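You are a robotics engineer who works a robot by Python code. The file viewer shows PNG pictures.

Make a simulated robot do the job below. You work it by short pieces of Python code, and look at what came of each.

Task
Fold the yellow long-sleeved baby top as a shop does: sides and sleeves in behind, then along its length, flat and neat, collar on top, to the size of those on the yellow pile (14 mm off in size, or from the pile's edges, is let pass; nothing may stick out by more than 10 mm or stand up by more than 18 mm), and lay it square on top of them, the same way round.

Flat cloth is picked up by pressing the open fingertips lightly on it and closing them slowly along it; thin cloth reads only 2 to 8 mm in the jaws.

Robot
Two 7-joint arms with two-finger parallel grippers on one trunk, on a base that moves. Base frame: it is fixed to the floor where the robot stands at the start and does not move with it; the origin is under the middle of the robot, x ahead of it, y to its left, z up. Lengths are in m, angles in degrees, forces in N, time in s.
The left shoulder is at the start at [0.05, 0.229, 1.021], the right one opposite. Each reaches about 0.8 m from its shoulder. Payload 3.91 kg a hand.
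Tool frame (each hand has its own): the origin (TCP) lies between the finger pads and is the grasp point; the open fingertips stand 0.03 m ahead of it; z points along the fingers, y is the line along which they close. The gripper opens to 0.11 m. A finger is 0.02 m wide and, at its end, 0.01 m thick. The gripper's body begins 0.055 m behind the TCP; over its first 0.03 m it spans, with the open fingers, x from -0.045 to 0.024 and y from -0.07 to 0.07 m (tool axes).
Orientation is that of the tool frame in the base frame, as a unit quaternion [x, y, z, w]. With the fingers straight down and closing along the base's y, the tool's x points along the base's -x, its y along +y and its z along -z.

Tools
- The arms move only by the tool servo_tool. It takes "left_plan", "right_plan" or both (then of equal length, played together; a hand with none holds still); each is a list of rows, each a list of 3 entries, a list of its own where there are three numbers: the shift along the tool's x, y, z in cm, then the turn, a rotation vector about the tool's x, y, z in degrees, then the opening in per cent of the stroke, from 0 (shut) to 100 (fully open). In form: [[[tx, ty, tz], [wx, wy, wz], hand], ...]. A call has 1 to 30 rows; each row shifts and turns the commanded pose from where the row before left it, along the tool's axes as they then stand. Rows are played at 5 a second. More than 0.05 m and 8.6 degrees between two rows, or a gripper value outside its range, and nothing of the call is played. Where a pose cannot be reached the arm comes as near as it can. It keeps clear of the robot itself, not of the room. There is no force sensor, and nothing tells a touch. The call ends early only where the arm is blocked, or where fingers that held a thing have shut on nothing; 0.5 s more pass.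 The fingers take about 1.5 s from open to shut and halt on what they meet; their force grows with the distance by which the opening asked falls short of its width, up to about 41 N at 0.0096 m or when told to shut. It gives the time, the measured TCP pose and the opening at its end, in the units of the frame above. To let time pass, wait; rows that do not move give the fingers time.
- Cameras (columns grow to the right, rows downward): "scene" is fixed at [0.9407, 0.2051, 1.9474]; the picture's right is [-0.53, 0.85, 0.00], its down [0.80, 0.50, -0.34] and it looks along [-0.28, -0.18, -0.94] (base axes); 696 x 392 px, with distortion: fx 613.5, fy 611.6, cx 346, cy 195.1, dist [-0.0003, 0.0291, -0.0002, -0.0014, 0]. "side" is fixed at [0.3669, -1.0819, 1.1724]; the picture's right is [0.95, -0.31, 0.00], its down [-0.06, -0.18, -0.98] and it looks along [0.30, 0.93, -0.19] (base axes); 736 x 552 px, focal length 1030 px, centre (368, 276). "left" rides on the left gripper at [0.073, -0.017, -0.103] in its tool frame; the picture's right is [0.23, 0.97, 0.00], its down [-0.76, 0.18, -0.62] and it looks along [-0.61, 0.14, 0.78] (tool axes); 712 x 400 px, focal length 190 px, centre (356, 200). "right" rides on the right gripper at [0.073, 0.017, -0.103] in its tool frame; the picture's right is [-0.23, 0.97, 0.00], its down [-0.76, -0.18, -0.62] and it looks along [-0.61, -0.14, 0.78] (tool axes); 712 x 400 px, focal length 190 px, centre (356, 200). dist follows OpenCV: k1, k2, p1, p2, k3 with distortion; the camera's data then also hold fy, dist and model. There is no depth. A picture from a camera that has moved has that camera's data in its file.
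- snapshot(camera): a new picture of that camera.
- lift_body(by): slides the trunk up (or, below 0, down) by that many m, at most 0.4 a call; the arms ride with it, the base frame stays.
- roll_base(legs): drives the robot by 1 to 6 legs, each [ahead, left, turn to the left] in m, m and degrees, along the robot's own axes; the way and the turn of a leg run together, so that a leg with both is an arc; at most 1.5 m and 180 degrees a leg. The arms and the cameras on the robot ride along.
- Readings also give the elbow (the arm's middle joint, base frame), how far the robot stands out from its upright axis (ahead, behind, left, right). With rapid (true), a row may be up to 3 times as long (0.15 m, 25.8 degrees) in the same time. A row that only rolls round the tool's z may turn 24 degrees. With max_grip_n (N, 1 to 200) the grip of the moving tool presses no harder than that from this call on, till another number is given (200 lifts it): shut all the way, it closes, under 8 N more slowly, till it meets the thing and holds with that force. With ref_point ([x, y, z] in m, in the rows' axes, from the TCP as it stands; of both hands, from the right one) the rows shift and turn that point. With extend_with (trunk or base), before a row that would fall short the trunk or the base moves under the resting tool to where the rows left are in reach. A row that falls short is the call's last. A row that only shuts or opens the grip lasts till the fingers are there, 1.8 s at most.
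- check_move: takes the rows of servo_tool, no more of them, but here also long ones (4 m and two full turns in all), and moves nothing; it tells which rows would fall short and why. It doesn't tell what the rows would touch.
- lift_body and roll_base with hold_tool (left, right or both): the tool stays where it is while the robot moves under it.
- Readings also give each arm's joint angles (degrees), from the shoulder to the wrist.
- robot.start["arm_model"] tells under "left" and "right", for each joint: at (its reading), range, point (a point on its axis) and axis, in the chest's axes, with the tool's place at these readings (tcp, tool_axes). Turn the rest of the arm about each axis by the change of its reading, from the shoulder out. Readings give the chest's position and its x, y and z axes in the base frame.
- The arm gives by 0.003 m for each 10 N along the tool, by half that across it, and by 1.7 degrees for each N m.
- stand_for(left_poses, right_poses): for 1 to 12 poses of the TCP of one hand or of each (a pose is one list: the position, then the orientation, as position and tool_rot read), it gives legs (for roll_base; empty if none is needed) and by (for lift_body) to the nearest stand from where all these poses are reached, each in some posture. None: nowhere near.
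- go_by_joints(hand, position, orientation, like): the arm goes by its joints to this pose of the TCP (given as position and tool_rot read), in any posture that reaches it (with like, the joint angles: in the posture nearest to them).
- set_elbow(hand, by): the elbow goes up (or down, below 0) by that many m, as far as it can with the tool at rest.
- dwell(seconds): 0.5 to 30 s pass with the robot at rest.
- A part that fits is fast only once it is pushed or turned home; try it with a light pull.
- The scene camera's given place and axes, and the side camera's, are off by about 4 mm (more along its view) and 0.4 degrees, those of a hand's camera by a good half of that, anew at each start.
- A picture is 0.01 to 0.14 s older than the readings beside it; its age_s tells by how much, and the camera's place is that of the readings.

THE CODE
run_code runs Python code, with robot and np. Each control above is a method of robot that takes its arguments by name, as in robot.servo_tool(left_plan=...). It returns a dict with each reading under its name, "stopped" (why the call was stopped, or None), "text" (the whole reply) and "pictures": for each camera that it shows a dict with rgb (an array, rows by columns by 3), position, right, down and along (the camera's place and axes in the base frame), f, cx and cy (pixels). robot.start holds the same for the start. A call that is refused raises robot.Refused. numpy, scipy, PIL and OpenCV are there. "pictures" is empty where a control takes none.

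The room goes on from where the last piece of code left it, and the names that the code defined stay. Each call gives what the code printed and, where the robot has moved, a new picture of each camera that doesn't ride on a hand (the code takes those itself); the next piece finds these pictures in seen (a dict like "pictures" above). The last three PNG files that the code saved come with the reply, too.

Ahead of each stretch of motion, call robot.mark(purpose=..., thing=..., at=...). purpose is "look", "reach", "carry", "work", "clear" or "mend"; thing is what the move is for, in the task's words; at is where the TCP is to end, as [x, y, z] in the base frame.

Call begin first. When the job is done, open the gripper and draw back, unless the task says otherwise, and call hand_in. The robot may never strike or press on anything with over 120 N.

Request:
begin()

```text
The code runs in /workdir/runs/start0.
clock: 0.0
left_position: [0.4104, 0.2382, 1.0364]
left_tool_rot: [-0.001, 1.0, -0.003, 0.003]
left_grip_width: 0.11
left_joint angles: [135.6, 49.6, -110.9, 102.4, -59.2, 98.4, -130.1]
left_elbow: [0.2061, 0.4531, 1.1699]
right_position: [0.3957, -0.1315, 0.9792]
right_tool_rot: [-0.003, 1.0, 0.004, 0.003]
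right_grip_width: 0.11
right_joint angles: [113.4, 39.0, -90.3, 109.0, -68.0, 97.0, -108.9]
right_elbow: [0.283, -0.408, 1.1221]
trunk travel left (down, up): [-0.241, 0.262]
robot x, y, heading: [-0.0003, -0.0004, 0.1]
stands out: [0.46, 0.3, 0.52, 0.47]
chest position: [-0.0, -0.0001, 1.0212]
chest axes: [[1.0, 0.0, 0.0], [0.0, 1.0, 0.0], [0.0, 0.0, 1.0]]
at 0 s; pictures: scene, side
```

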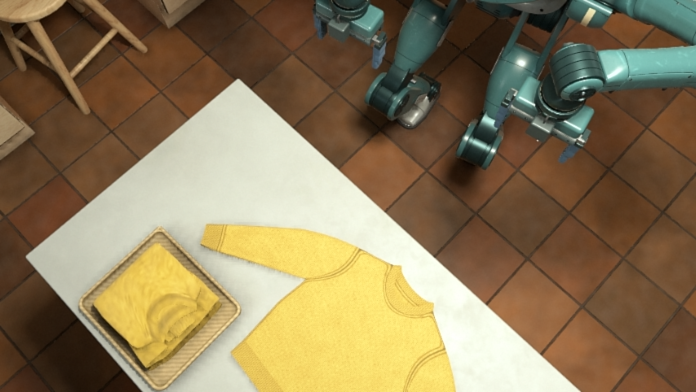

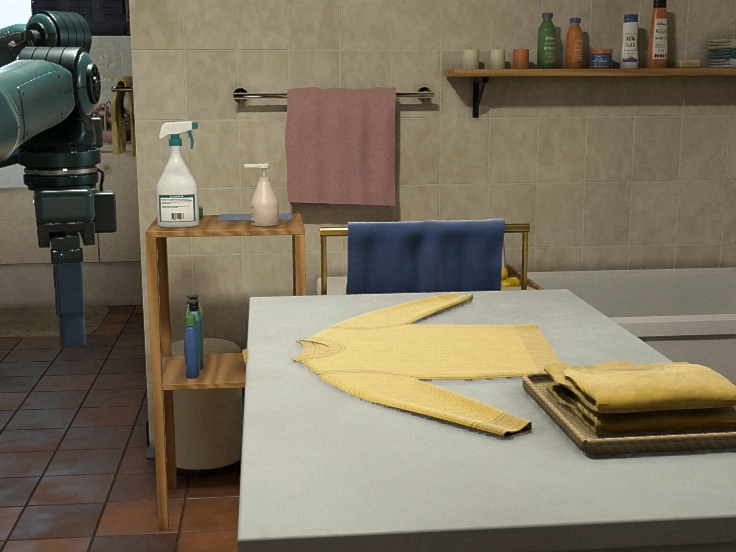

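```python
import numpy as np, cv2
from PIL import Image
print(robot.start.keys())
for k,v in robot.start.items():
    if k not in('pictures',): print(k, v)
P=robot.start['pictures']
for k,v in P.items():
    print(k,{a:b for a,b in v.items() if a!='rgb'})
    Image.fromarray(v['rgb']).resize((v['rgb'].shape[1]*2,v['rgb'].shape[0]*2),Image.LANCZOS).save(k+'0.png')
```

```text
dict_keys(['stopped', 'text', 'clock', 'left_position', 'left_tool_rot', 'left_grip_width', 'left_joint angles', 'left_elbow', 'right_position', 'right_tool_rot', 'right_grip_width', 'right_joint angles', 'right_elbow', 'trunk travel left (down, up)', 'robot x, y, heading', 'stands out', 'chest position', 'chest axes', 'pictures', 'arm_model'])
stopped None
text clock: 0.0
left_position: [0.4104, 0.2382, 1.0364]
left_tool_rot: [-0.001, 1.0, -0.003, 0.003]
left_grip_width: 0.11
left_joint angles: [135.6, 49.6, -110.9, 102.4, -59.2, 98.4, -130.1]
left_elbow: [0.2061, 0.4531, 1.1699]
right_position: [0.3957, -0.1315, 0.9792]
right_tool_rot: [-0.003, 1.0, 0.004, 0.003]
right_grip_width: 0.11
right_joint angles: [113.4, 39.0, -90.3, 109.0, -68.0, 97.0, -108.9]
right_elbow: [0.283, -0.408, 1.1221]
trunk travel left (down, up): [-0.241, 0.262]
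robot x, y, heading: [-0.0003, -0.0004, 0.1]
stands out: [0.46, 0.3, 0.52, 0.47]
chest position: [-0.0, -0.0001, 1.0212]
chest axes: [[1.0, 0.0, 0.0], [0.0, 1.0, 0.0], [0.0, 0.0, 1.0]]
clock 0.0
left_position [0.4104, 0.2382, 1.0364]
left_tool_rot [-0.001, 1.0, -0.003, 0.003]
left_grip_width 0.11
left_joint angles [135.6, 49.6, -110.9, 102.4, -59.2, 98.4, -130.1]
left_elbow [0.2061, 0.4531, 1.1699]
right_position [0.3957, -0.1315, 0.9792]
right_tool_rot [-0.003, 1.0, 0.004, 0.003]
right_grip_width 0.11
right_joint angles [113.4, 39.0, -90.3, 109.0, -68.0, 97.0, -108.9]
right_elbow [0.283, -0.408, 1.1221]
trunk travel left (down, up) [-0.241, 0.262]
robot x, y, heading [-0.0003, -0.0004, 0.1]
stands out [0.46, 0.3, 0.52, 0.47]
chest position [-0.0, -0.0001, 1.0212]
chest axes [[1.0, 0.0, 0.0], [0.0, 1.0, 0.0], [0.0, 0.0, 1.0]]
arm_model {'left': {'at': [135.63, 49.62, -110.89, 102.36, -59.24, 98.4, -130.12], 'range': [[-66.0, 170.0], [-23.0, 147.0], [-147.0, 147.0], [2.0, 144.0], [-164.0, 164.0], [-115.0, 115.0], [-172.0, 172.0]], 'point': [[0.05, 0.1646, 0.0], [0.05, 0.229, 0.0], [0.0921, 0.2998, 0.0431], [0.2055, 0.453, 0.1487], [0.2788, 0.3929, 0.1737], [0.409, 0.2391, 0.2051], [0.4095, 0.2388, 0.1501]], 'axis': [[0.0, -1.0, 0.0], [-0.7148, 0.0, 0.6994], [-0.4531, -0.7618, -0.4631], [0.4778, 0.2311, -0.8476], [-0.6382, 0.7543, -0.1542], [0.7631, 0.6463, 0.0029], [-0.0075, 0.0044, 1.0]], 'slides': [False, False, False, False, False, False, False], 'tcp': [0.4105, 0.2382, 0.0151], 'tool_axes': [[-1.0, -0.0025, -0.0075], [-0.0024, 1.0, -0.0044], [0.0075, -0.0044, -1.0]]}, 'right': {'at': [113.43, 38.98, -90.26, 108.95, -68.04, 97.03, -108.9], 'range': [[-66.0, 170.0], [-23.0, 147.0], [-147.0, 147.0], [2.0, 144.0], [-164.0, 164.0], [-115.0, 115.0], [-172.0, 172.0]], 'point':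 [[0.05, -0.1646, 0.0], [0.05, -0.229, 0.0], [0.1163, -0.2875, 0.0287], [0.2827, -0.4084, 0.1007], [0.3303, -0.3251, 0.1209], [0.3947, -0.1334, 0.1479], [0.395, -0.1329, 0.0929]], 'axis': [[0.0, -1.0, 0.0], [0.3976, 0.0, -0.9176], [0.7133, -0.629, 0.3091], [-0.395, 0.0035, 0.9187], [0.3158, 0.9396, 0.1323], [-0.9478, 0.3189, -0.0018], [0.0049, 0.0089, -0.9999]], 'slides': [False, False, False, False, False, False, False], 'tcp': [0.3956, -0.1317, -0.0421], 'tool_axes': [[-1.0, -0.0053, -0.0049], [-0.0053, 0.9999, 0.0089], [0.0049, 0.0089, -0.9999]]}}
scene {'position': array([0.9407, 0.2051, 1.9474]), 'right': array([-0.5336,  0.8457,  0.    ]), 'down': array([ 0.7967,  0.5027, -0.3354]), 'along': array([-0.2837, -0.179 , -0.9421]), 'f': 613.5, 'cx': 346.0, 'cy': 195.1, 'fy': 611.6, 'dist': array([-0.0003,  0.0291, -0.0002, -0.0014,  0.    ]), 'model': 'radial', 'age_s': 0.124}
right {'position': array([ 0.3217, -0.1155,  1.0812]), 'right': array([0.2209, 0.9752, 0.0107]), 'down': array([ 0.7604, -0.1791,  0.6243]), 'along': array([ 0.6108, -0.1298, -0.7811]), 'f': 189.5, 'cx': 356.0, 'cy': 200.0, 'age_s': 0.126}
left {'position': array([0.336 , 0.2226, 1.139 ]), 'right': array([-0.2305,  0.9731, -0.0048]), 'down': array([0.757 , 0.1824, 0.6275]), 'along': array([ 0.6115,  0.141 , -0.7786]), 'f': 189.5, 'cx': 356.0, 'cy': 200.0, 'age_s': 0.111}
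side {'position': array([ 0.3669, -1.0819,  1.1724]), 'right': array([ 0.9515, -0.3076,  0.    ]), 'down': array([-0.0582, -0.1801, -0.9819]), 'along': array([ 0.302 ,  0.9343, -0.1893]), 'f': 1030.0, 'cx': 368.0, 'cy': 276.0, 'age_s': 0.105}
at 0 s; pictures: right0.png, left0.png, side0.png
```

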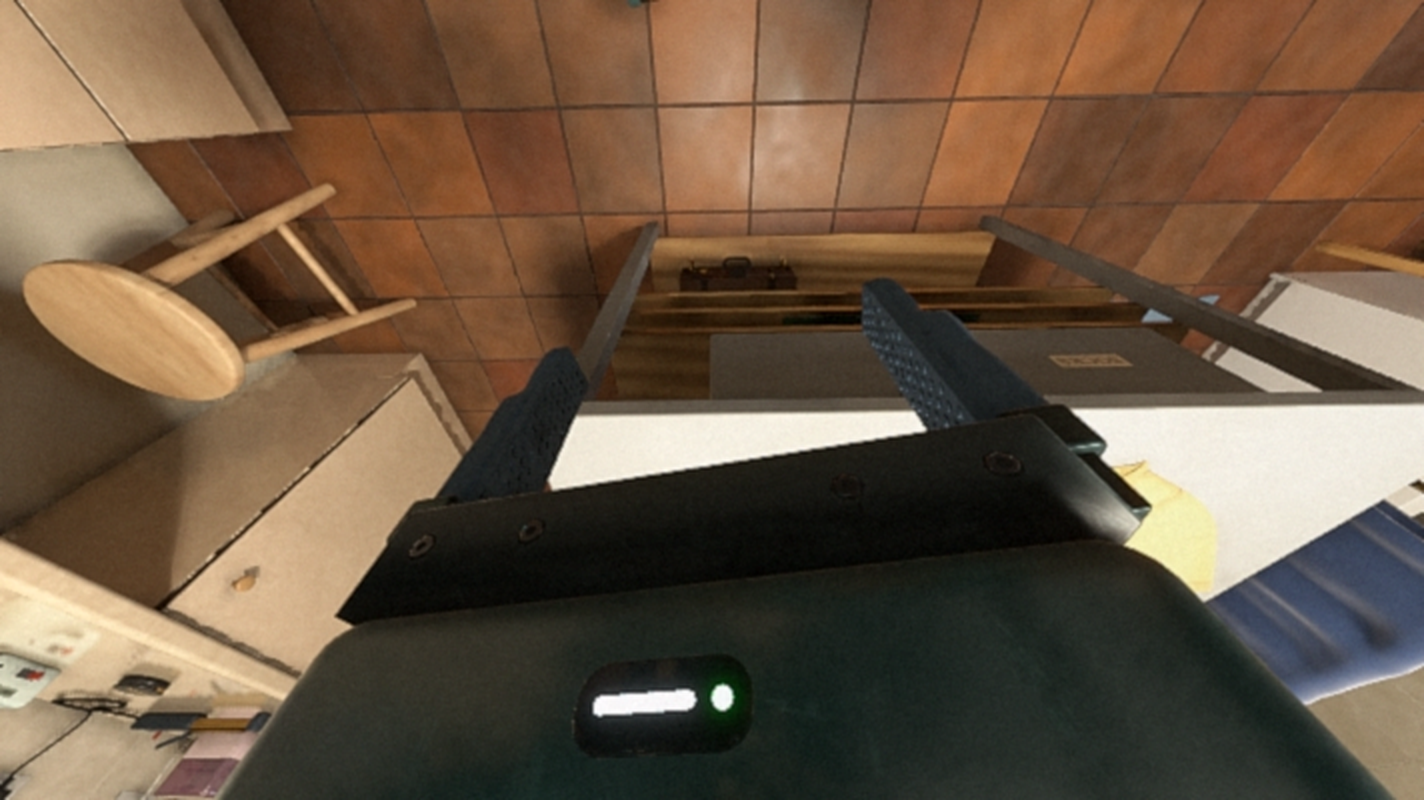

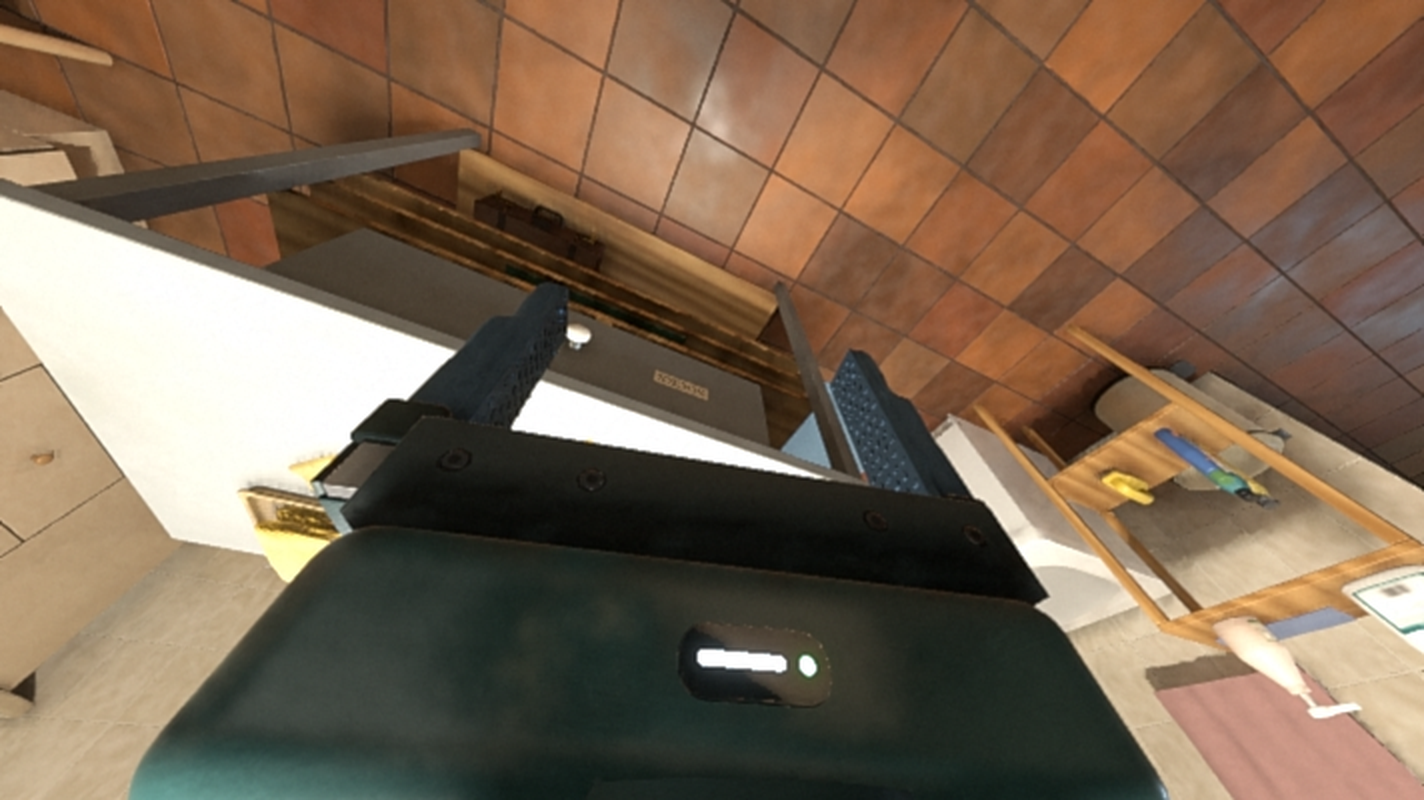

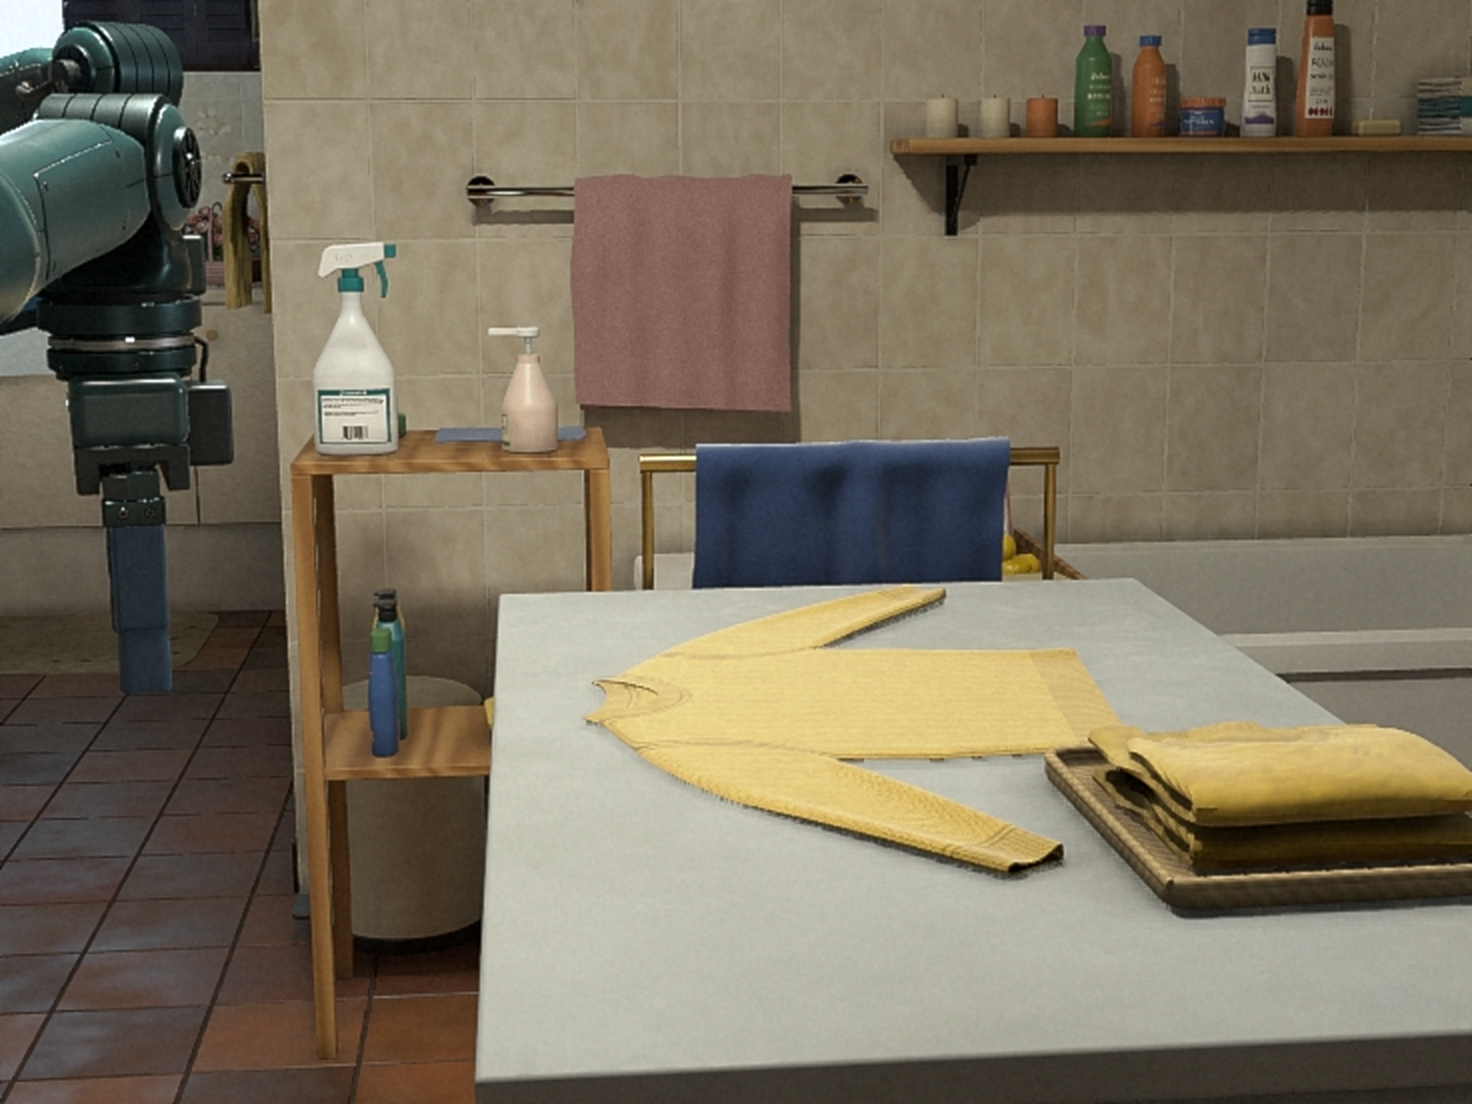

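```python
def ray(c,u,v):
    fx=c['f']; fy=c.get('fy',fx)
    x=(u-c['cx'])/fx; y=(v-c['cy'])/fy
    if 'dist' in c:
        K=np.array([[fx,0,c['cx']],[0,fy,c['cy']],[0,0,1]])
        x,y=cv2.undistortPoints(np.array([[[u,v]]],float),K,np.array(c['dist'],float))[0,0]
    d=x*np.array(c['right'])+y*np.array(c['down'])+np.array(c['along'])
    return np.array(c['position']),d/np.linalg.norm(d)
def onz(c,u,v,z):
    p,d=ray(c,u,v); return p+d*(z-p[2])/d[2]
def proj(c,X):
    X=np.atleast_2d(X)-np.array(c['position'])
    Y=np.stack([X@c['right'],X@c['down'],X@c['along']],1)
    fx=c['f']; fy=c.get('fy',fx)
    x=Y[:,0]/Y[:,2]; y=Y[:,1]/Y[:,2]
    if 'dist' in c:
        k1,k2,p1,p2,k3=c['dist']; r2=x*x+y*y
        f=1+k1*r2+k2*r2**2+k3*r2**3
        x,y=x*f+2*p1*x*y+p2*(r2+2*x*x), y*f+p1*(r2+2*y*y)+2*p2*x*y
    return np.stack([fx*x+c['cx'],fy*y+c['cy']],1)
def tri(*obs):
    A=np.zeros((3,3));b=np.zeros(3);R=[]
    for c,u,v in obs:
        p,d=ray(c,u,v);M=np.eye(3)-np.outer(d,d);A+=M;b+=M@p;R.append((p,M))
    X=np.linalg.solve(A,b)
    return X,[float(np.linalg.norm(M@(X-p))) for p,M in R]
def crop(c,box,s,name):
    im=Image.fromarray(c['rgb']).crop(box); im=im.resize((im.width*s,im.height*s),Image.BICUBIC); im.save(name)
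S=P['scene'];D=P['side']
crop(S,(60,200,280,392),6,'a.png')
crop(S,(180,200,480,392),5,'b.png')
crop(D,(480,330,736,470),6,'c.png')
print(tri((S,238.5,79),(D,238,541)))
```

```text
(array([ 0.50122165, -0.33804937,  0.81758127]), [0.000344237487094444, 0.00034423748709464023])
at 0 s; pictures: a.png, b.png, c.png
```

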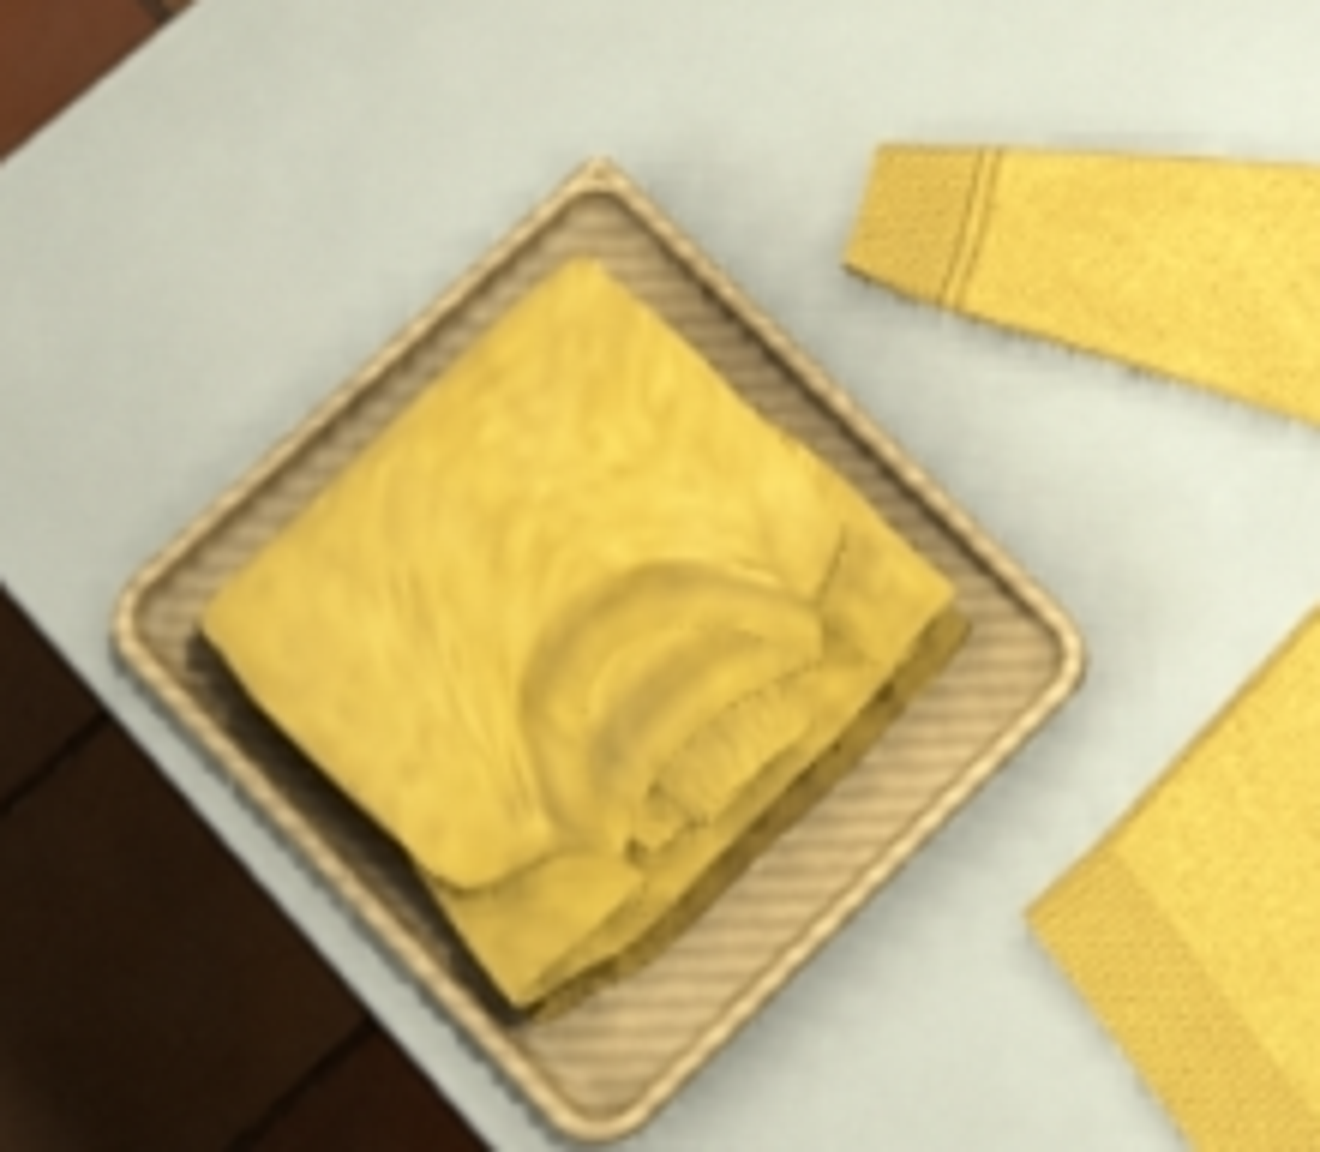

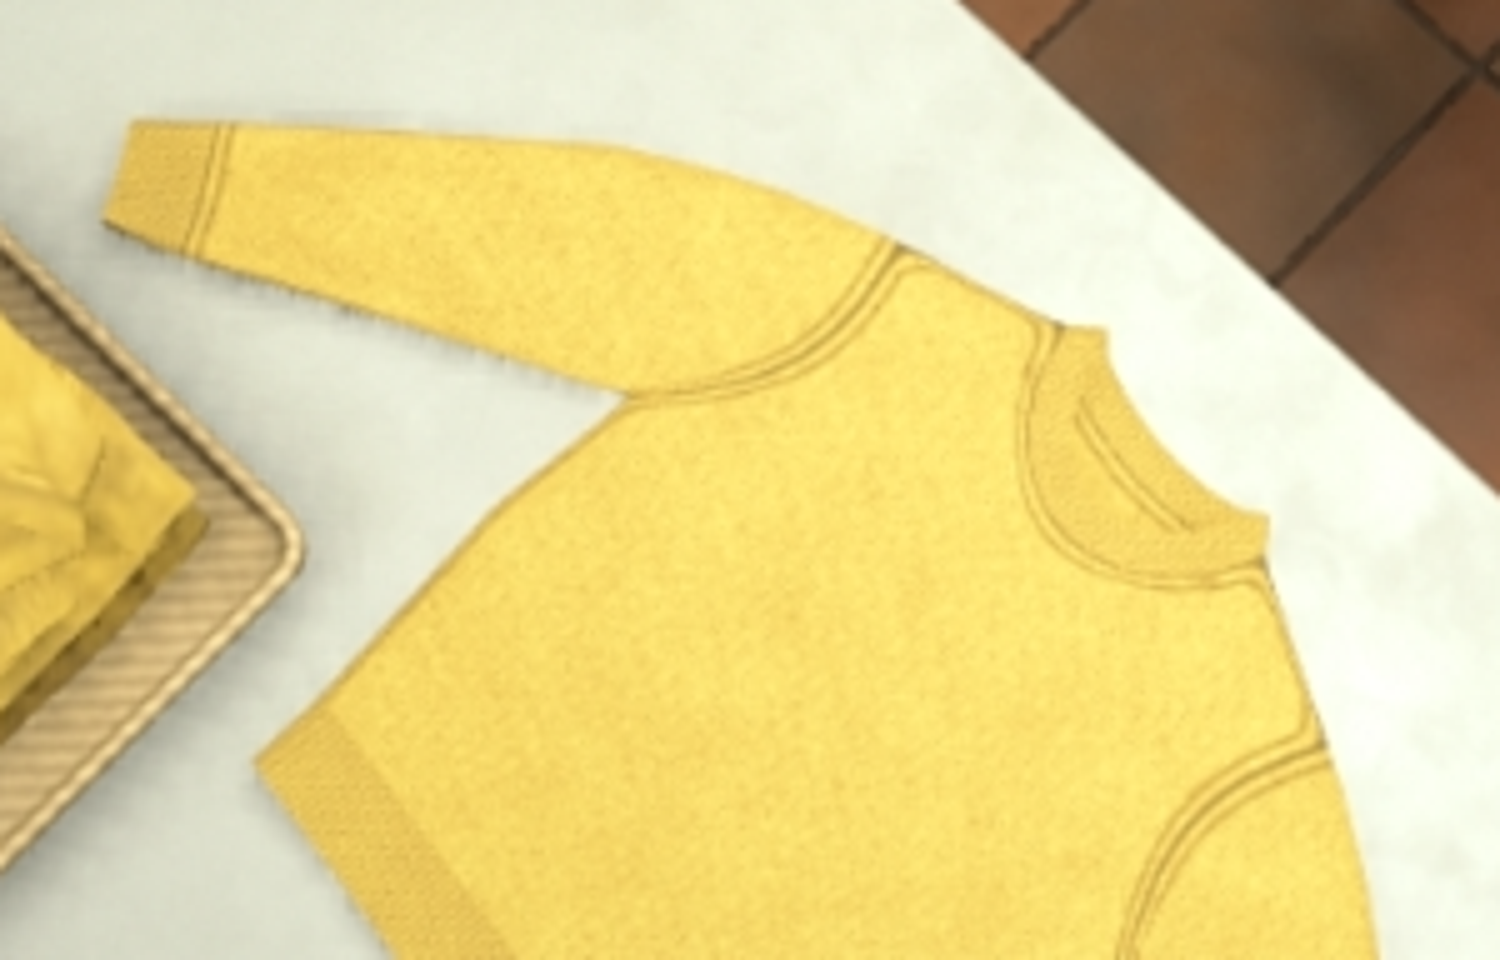

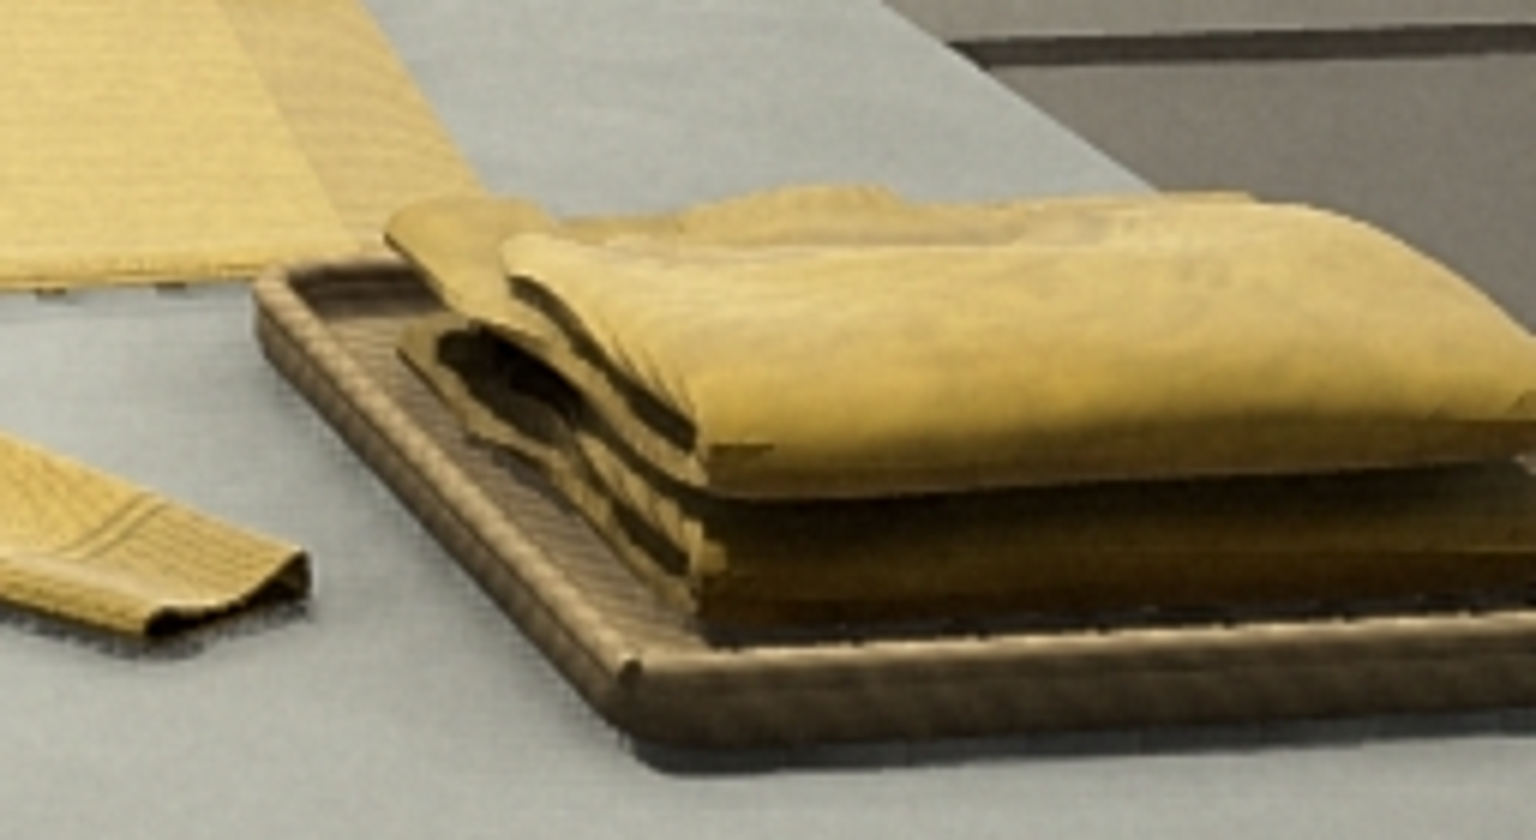

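```python
def ortho(c,z,x0,x1,y0,y1,s=1500,name=None,grid=0.05,marks=None):
    # picture: up = +x , left = +y  (robot's view)
    H=int((x1-x0)*s);W=int((y1-y0)*s)
    xs=x1-(np.arange(H)+.5)/s; ys=y1-(np.arange(W)+.5)/s
    X,Y=np.meshgrid(xs,ys,indexing='ij')
    pts=np.stack([X.ravel(),Y.ravel(),np.full(X.size,z)],1)
    uv=proj(c,pts).reshape(H,W,2).astype(np.float32)
    fr=((pts-c['position'])@c['along']).reshape(H,W)>0.005
    im=cv2.remap(c['rgb'],uv[...,0],uv[...,1],cv2.INTER_CUBIC)
    im[~fr]=0
    if grid:
        ov=im.copy()
        for x in np.arange(np.ceil(x0/grid)*grid,x1,grid):
            r=int((x1-x)*s); cv2.line(ov,(0,r),(W,r),(0,0,255),1); cv2.putText(im,'%.2f'%x,(2,r-2),0,0.45,(255,0,0),1);cv2.putText(ov,'%.2f'%x,(2,r-2),0,0.45,(255,0,0),1)
        for y in np.arange(np.ceil(y0/grid)*grid,y1,grid):
            q=int((y1-y)*s); cv2.line(ov,(q,0),(q,H),(0,0,255),1); cv2.putText(im,'%.2f'%y,(q+2,12),0,0.45,(255,0,0),1);cv2.putText(ov,'%.2f'%y,(q+2,12),0,0.45,(255,0,0),1)
        im=cv2.addWeighted(ov,0.35,im,0.65,0)
    for m in marks or []:
        cv2.circle(im,(int((y1-m[1])*s),int((x1-m[0])*s)),4,(255,0,0),1)
    if name: Image.fromarray(im).save(name)
    return im
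ortho(S,0.821,0.45,1.15,-0.4,0.7,1300,'a.png')
ortho(D,0.821,0.45,1.15,-0.4,0.7,1300,'b.png')
pts={'cuffR_out':((206.3,224.2),(505,435)),'cuffR_in':((200.6,244),(531,424)),'armpitR':((305,279.4),(418,378)),'collarR':((401,265.4),(293,359.5)),'collarL':((433.6,303.4),(296,341)),'hemR':((231,353),(545,373))}
for k,(a,b) in pts.items(): print(k,tri((S,*a),(D,*b)))
for u,v in [(238.5,79),(25.5,257),(582,391),(141,391)]: print(onz(S,u,v,0.8176))
for u,v in [(238,541),(249.5,297.5),(567,289),(735,516.5),(670,360)]: print(onz(D,u,v,0.8176))
```

```text
cuffR_out (array([ 0.79440656, -0.20147217,  0.8255929 ]), [0.0006637089542601439, 0.0006637089542601514])
cuffR_in (array([ 0.83126444, -0.18600621,  0.82798583]), [0.0013105781284520948, 0.0013105781284519485])
armpitR (array([0.78368007, 0.01601859, 0.82348682]), [0.0002232442893332187, 0.00022324428933314156])
collarR (array([0.66528835, 0.15286513, 0.82009385]), [0.00043693076454409555, 0.0004369307645441791])
collarL (array([0.69295156, 0.24034274, 0.82018861]), [0.0014967551790240074, 0.00149675517902394])
hemR (array([ 0.95129503, -0.01481885,  0.82406843]), [0.014704543954084291, 0.014704543954084425])
[ 0.50158078 -0.33809791  0.8176    ]
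[ 1.02663327 -0.45262468  0.8176    ]
[0.68884749 0.53601987 0.8176    ]
[ 1.10088247 -0.11795858  0.8176    ]
[ 0.50092321 -0.33782766  0.8176    ]
[0.69044806 0.5516481  0.8176    ]
[1.22024234 0.45309469 0.8176    ]
[ 0.89874981 -0.41848965  0.8176    ]
[1.12586868 0.01054246 0.8176    ]
at 0 s; pictures: a.png, b.png
```

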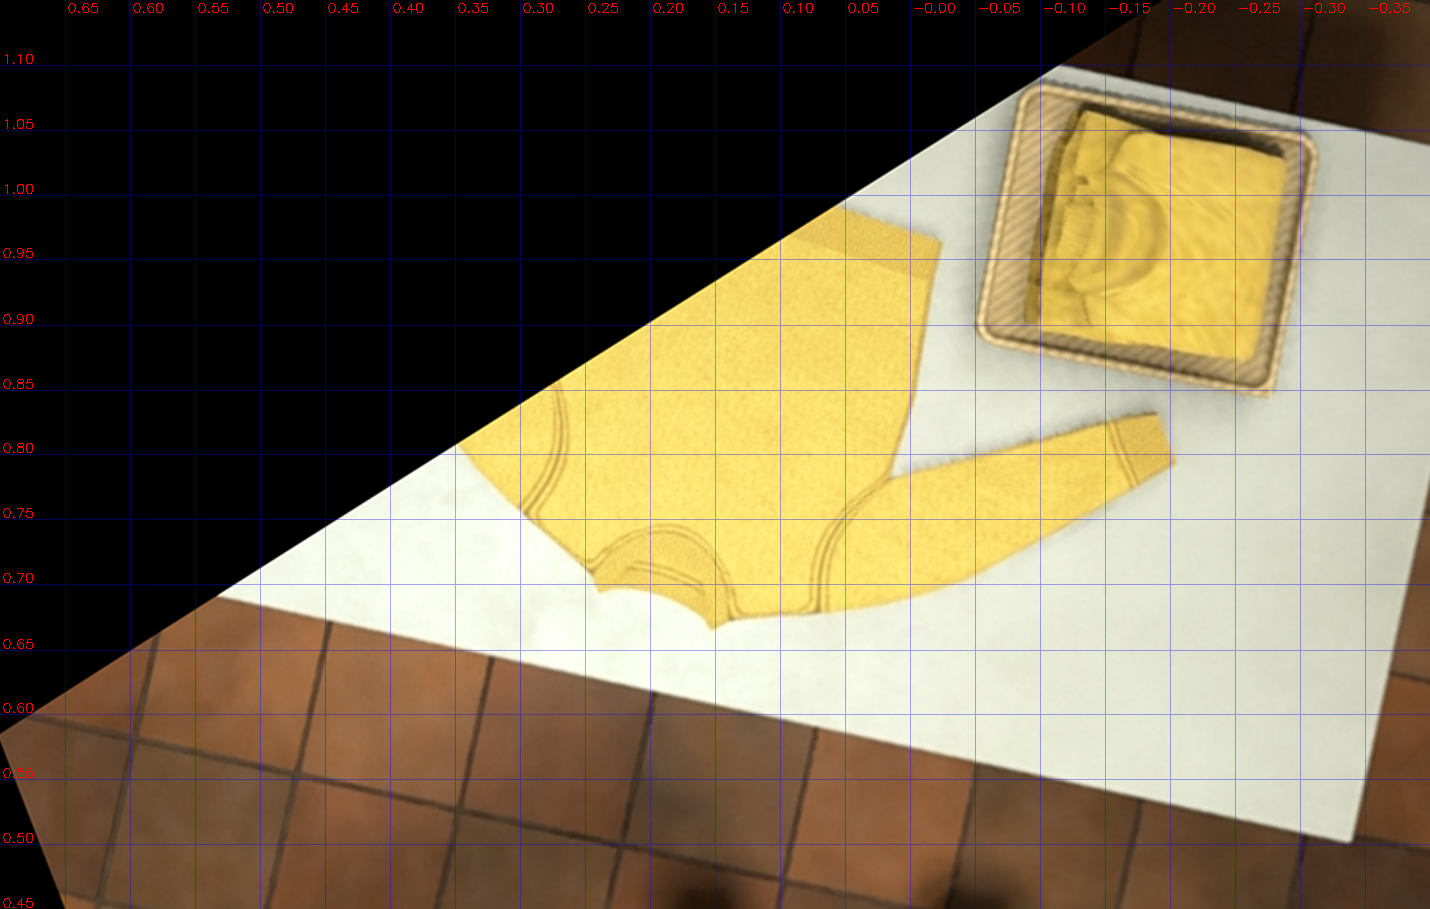

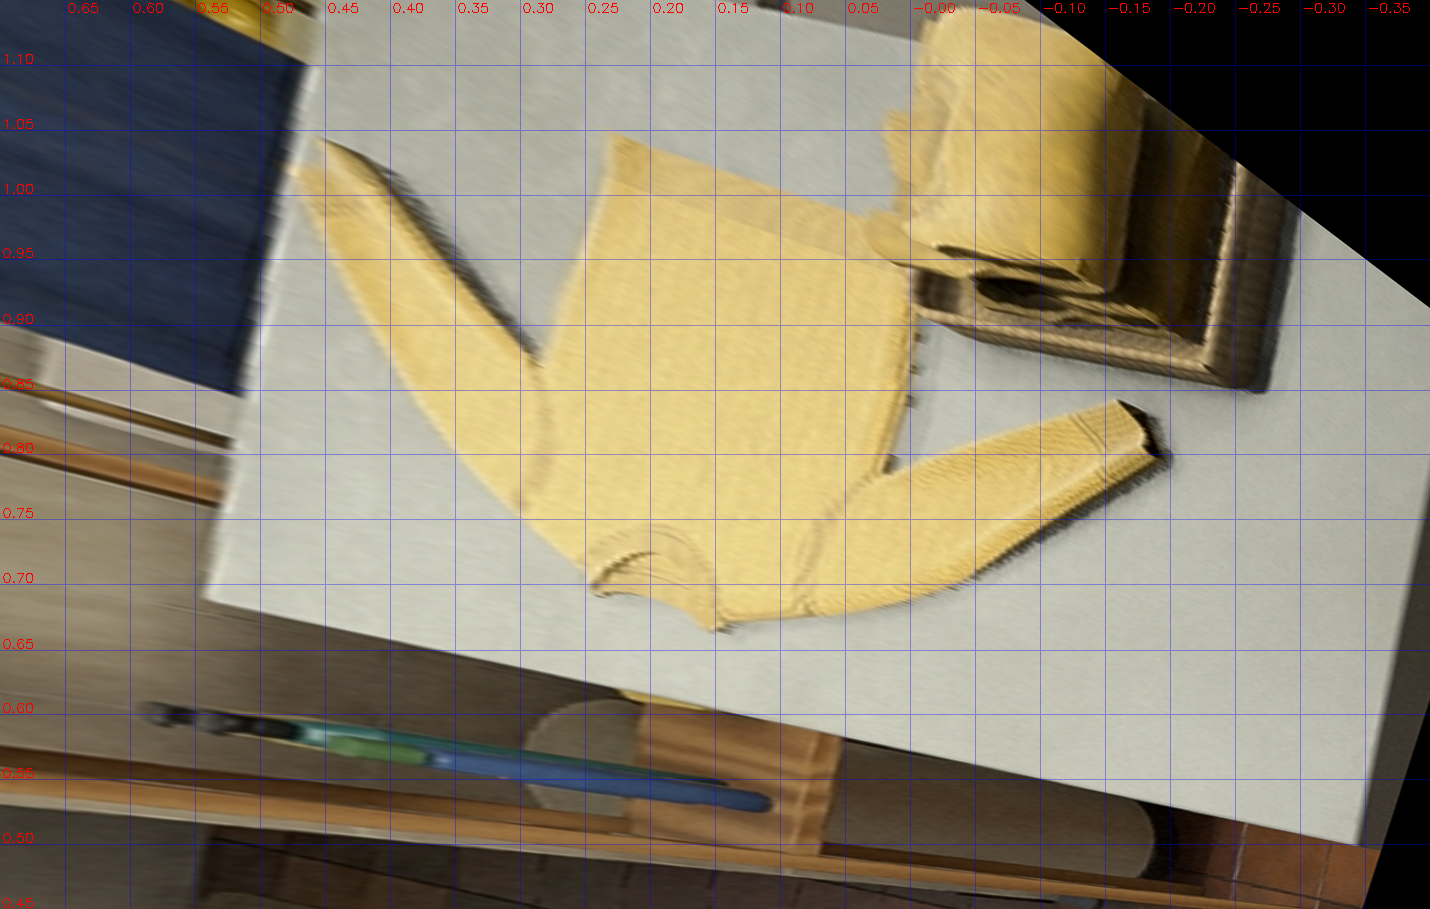

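```python
L=P['left'];R_=P['right']
ortho(S,0.0,-0.6,1.6,-1.5,1.1,500,'a.png',grid=0.1)
ortho(R_,0.0,-0.2,1.8,-1.6,1.2,480,'b.png',grid=0.1)
crop(S,(300,0,620,200),4,'c.png')
for u,v in [(385,97),(480,145)]: print('wheel',onz(S,u,v,0.08))
for u,v in [(87,112),(144,50),(22,69),(33,132),(170,27)]: print('stool/cab',onz(S,u,v,0.0))
print('legs',tri((R_,652/2,224/2),(L,478/2,138/2)),tri((R_,984/2,220/2),(L,780/2,284/2)))
print('shelf',tri((R_,656/2,238/2),(L,460/2,151/2)),tri((R_,992/2,232/2),(L,775/2,292/2)))
```

```text
wheel [ 0.00427899 -0.22761265  0.08      ]
wheel [-0.01000405  0.13298746  0.08      ]
stool/cab [ 0.57786031 -1.10477798  0.        ]
stool/cab [ 0.27004033 -1.0947365   0.        ]
stool/cab [ 0.568597   -1.41490305  0.        ]
stool/cab [ 0.73798972 -1.2116431   0.        ]
stool/cab [ 1.39846840e-01 -1.07544572e+00  2.22044605e-16]
legs (array([ 0.54284227, -0.31206359,  0.03412793]), [0.003677571454349474, 0.0036775714543498456]) (array([0.71295427, 0.51209804, 0.05629209]), [0.00021871288412685636, 0.00021871288412662933])
shelf (array([ 0.54814198, -0.28763874,  0.16869714]), [0.006186750403707895, 0.006186750403707951]) (array([0.71002638, 0.48334421, 0.1425209 ]), [0.002149690256046386, 0.0021496902560462204])
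at 0 s; pictures: a.png, b.png, c.png
```

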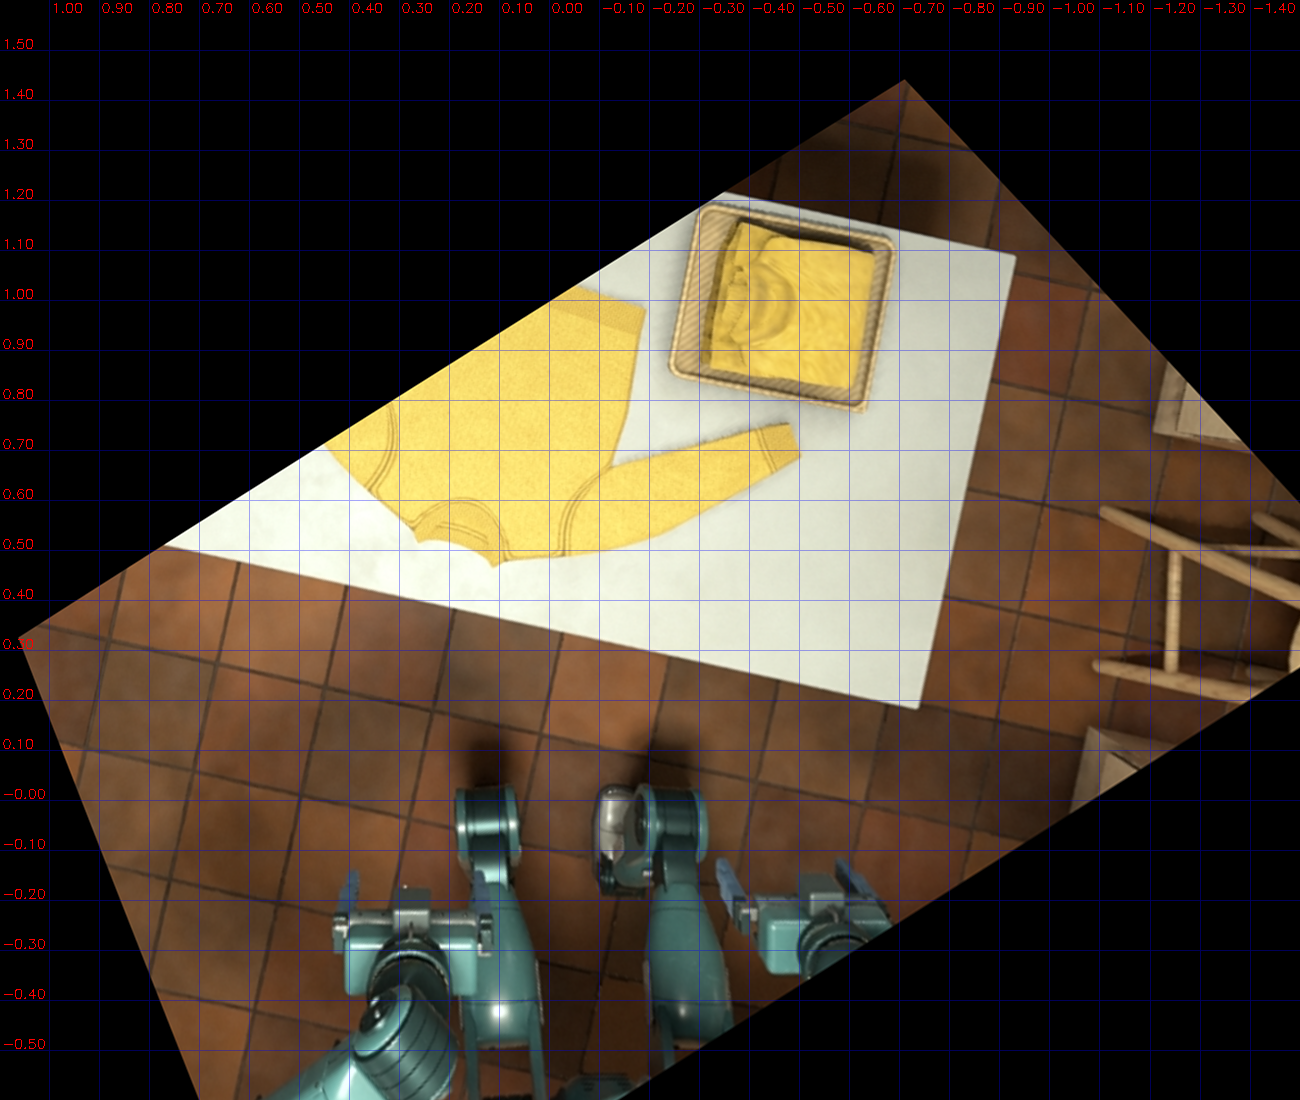

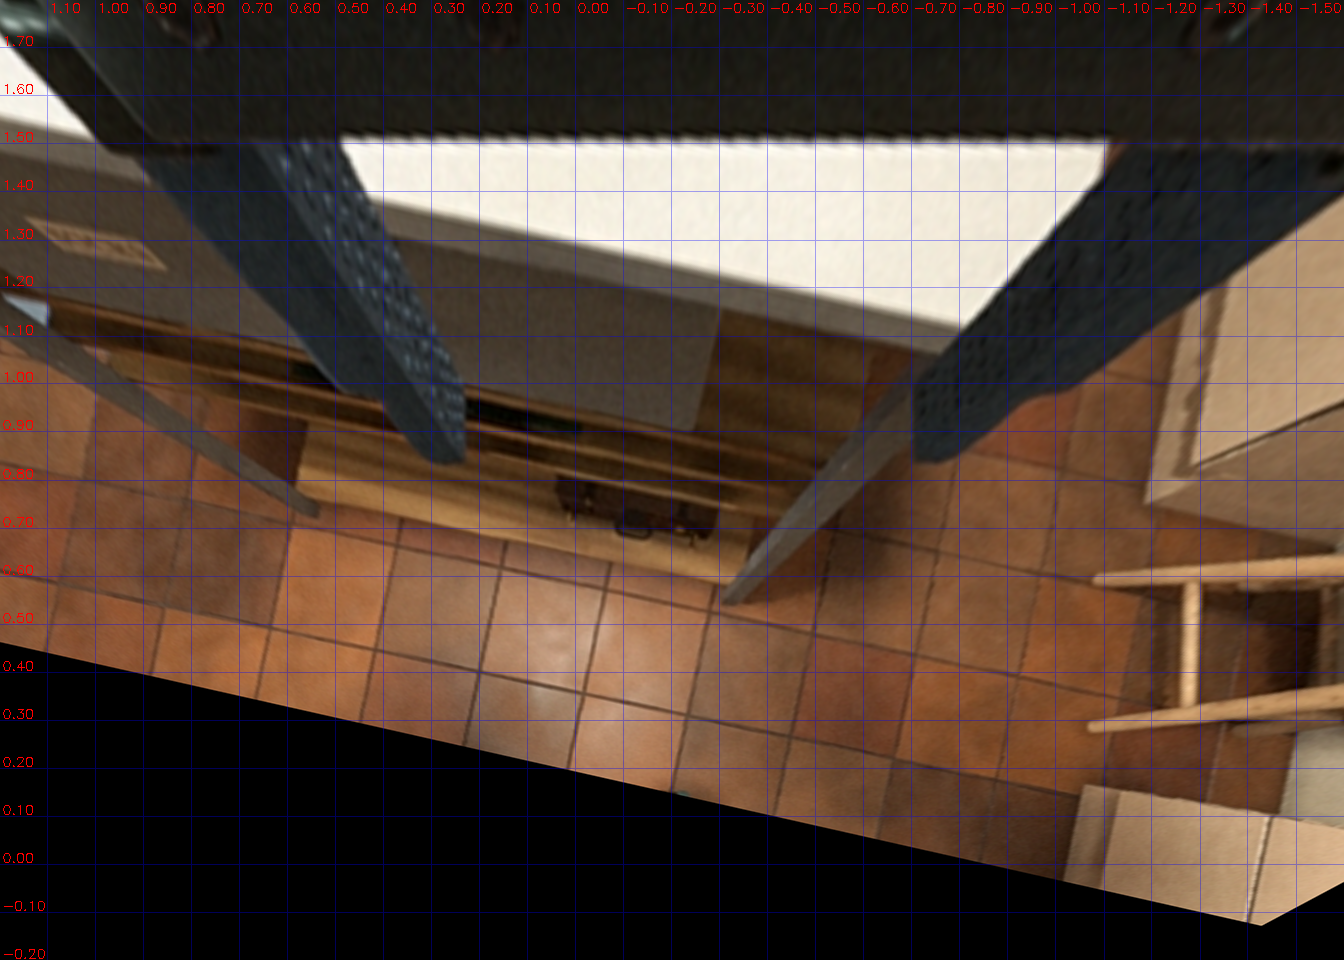

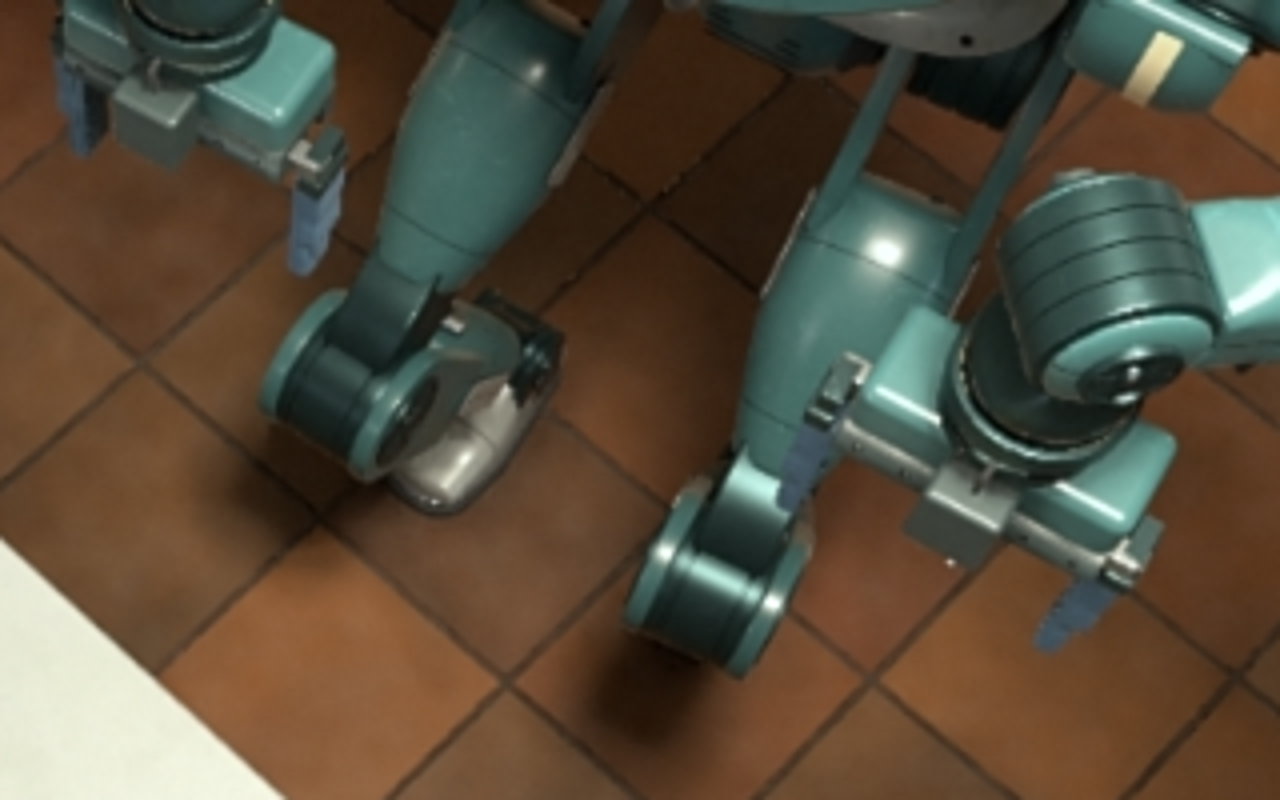

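```python
from scipy.spatial.transform import Rotation as Rot, Slerp
from scipy.optimize import least_squares
O=np.array([0.5013,-0.338,0]); th=np.radians(-12.1)
RT=Rot.from_euler('z',th).as_matrix()   # columns: u,v,z
ZT=0.8176
def T2B(p): return O+np.asarray(p,float)@RT.T
def B2T(p): return (np.asarray(p,float)-O)@RT
def camT(c):
    d=dict(c); d['position']=B2T(c['position'])
    for k in('right','down','along'): d[k]=np.asarray(c[k])@RT
    return d
ST=camT(S);DT=camT(D)
ortho(ST,0.823,-0.02,0.56,0.0,0.8,1800,'a.png')
ortho(ST,0.872,0.3,0.56,0.1,0.4,4000,'b.png',grid=0.02)
# pile corners by both cameras
for k,a,b in [('near-fold top',(60+585/6,200+258/6),(480+700/6,330+440/6)),('near-collar top',(60+953/6,200+592/6),(480+386/6,330+236/6)),('tray near-right',(60+598/6,200+160/6),(480+632/6,330+662/6)),('tray near-left',(60+1080/6,200+655/6),(480+262/6,330+275/6)),('near-collar low',(60+968/6,200+625/6),(480+400/6,330+345/6))]:
    print(k,tri((ST,*a),(DT,*b)))
import shutil,importlib.util,os
print([ (n,shutil.which(n)) for n in('gcc','cc','g++','clang')],[(n,importlib.util.find_spec(n) is not None) for n in('numba','matplotlib')],os.cpu_count())
AM=robot.start['arm_model']
def fk(h,q,all=False):
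    m=AM[h];R=np.eye(3);t=np.zeros(3);pts=[]
    for i in range(7):
        a=np.array(m['axis'][i],float);a/=np.linalg.norm(a);p=np.array(m['point'][i])
        pts.append(R@p+t)
        Ri=cv2.Rodrigues(a*np.radians(q[i]-m['at'][i]))[0]
        t=R@(p-Ri@p)+t;R=R@Ri
    Rt=R@np.array(m['tool_axes']).T; pt=R@np.array(m['tcp'])+t
    return (pt,Rt,pts) if all else (pt,Rt)
print(fk('left',AM['left']['at']), Rot.from_quat(robot.start['left_tool_rot']).as_matrix())
```

```text
near-fold top (array([0.34411975, 0.17322116, 0.86259982]), [0.0023453307715237573, 0.002345330771523662])
near-collar top (array([0.33444845, 0.32665692, 0.85288315]), [0.002083896787263429, 0.002083896787263412])
tray near-right (array([0.32249685, 0.14065748, 0.83739614]), [0.0012893705103453022, 0.0012893705103451457])
tray near-left (array([0.32078298, 0.36329057, 0.83496613]), [0.0021112238026205345, 0.002111223802620738])
near-collar low (array([0.33874351, 0.33118223, 0.83027636]), [0.0017174807412665002, 0.0017174807412664215])
[('gcc', None), ('cc', None), ('g++', None), ('clang', None)] [('numba', False), ('matplotlib', False)] 2
(array([0.4105, 0.2382, 0.0151]), array([[-1.    , -0.0024,  0.0075],
       [-0.0025,  1.    , -0.0044],
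       [-0.0075, -0.0044, -1.    ]])) [[-0.99998    -0.00198196  0.00600589]
 [-0.00201796  0.99998    -0.00599389]
 [-0.00599389 -0.00600589 -0.999964  ]]
at 0 s; pictures: a.png, b.png
```

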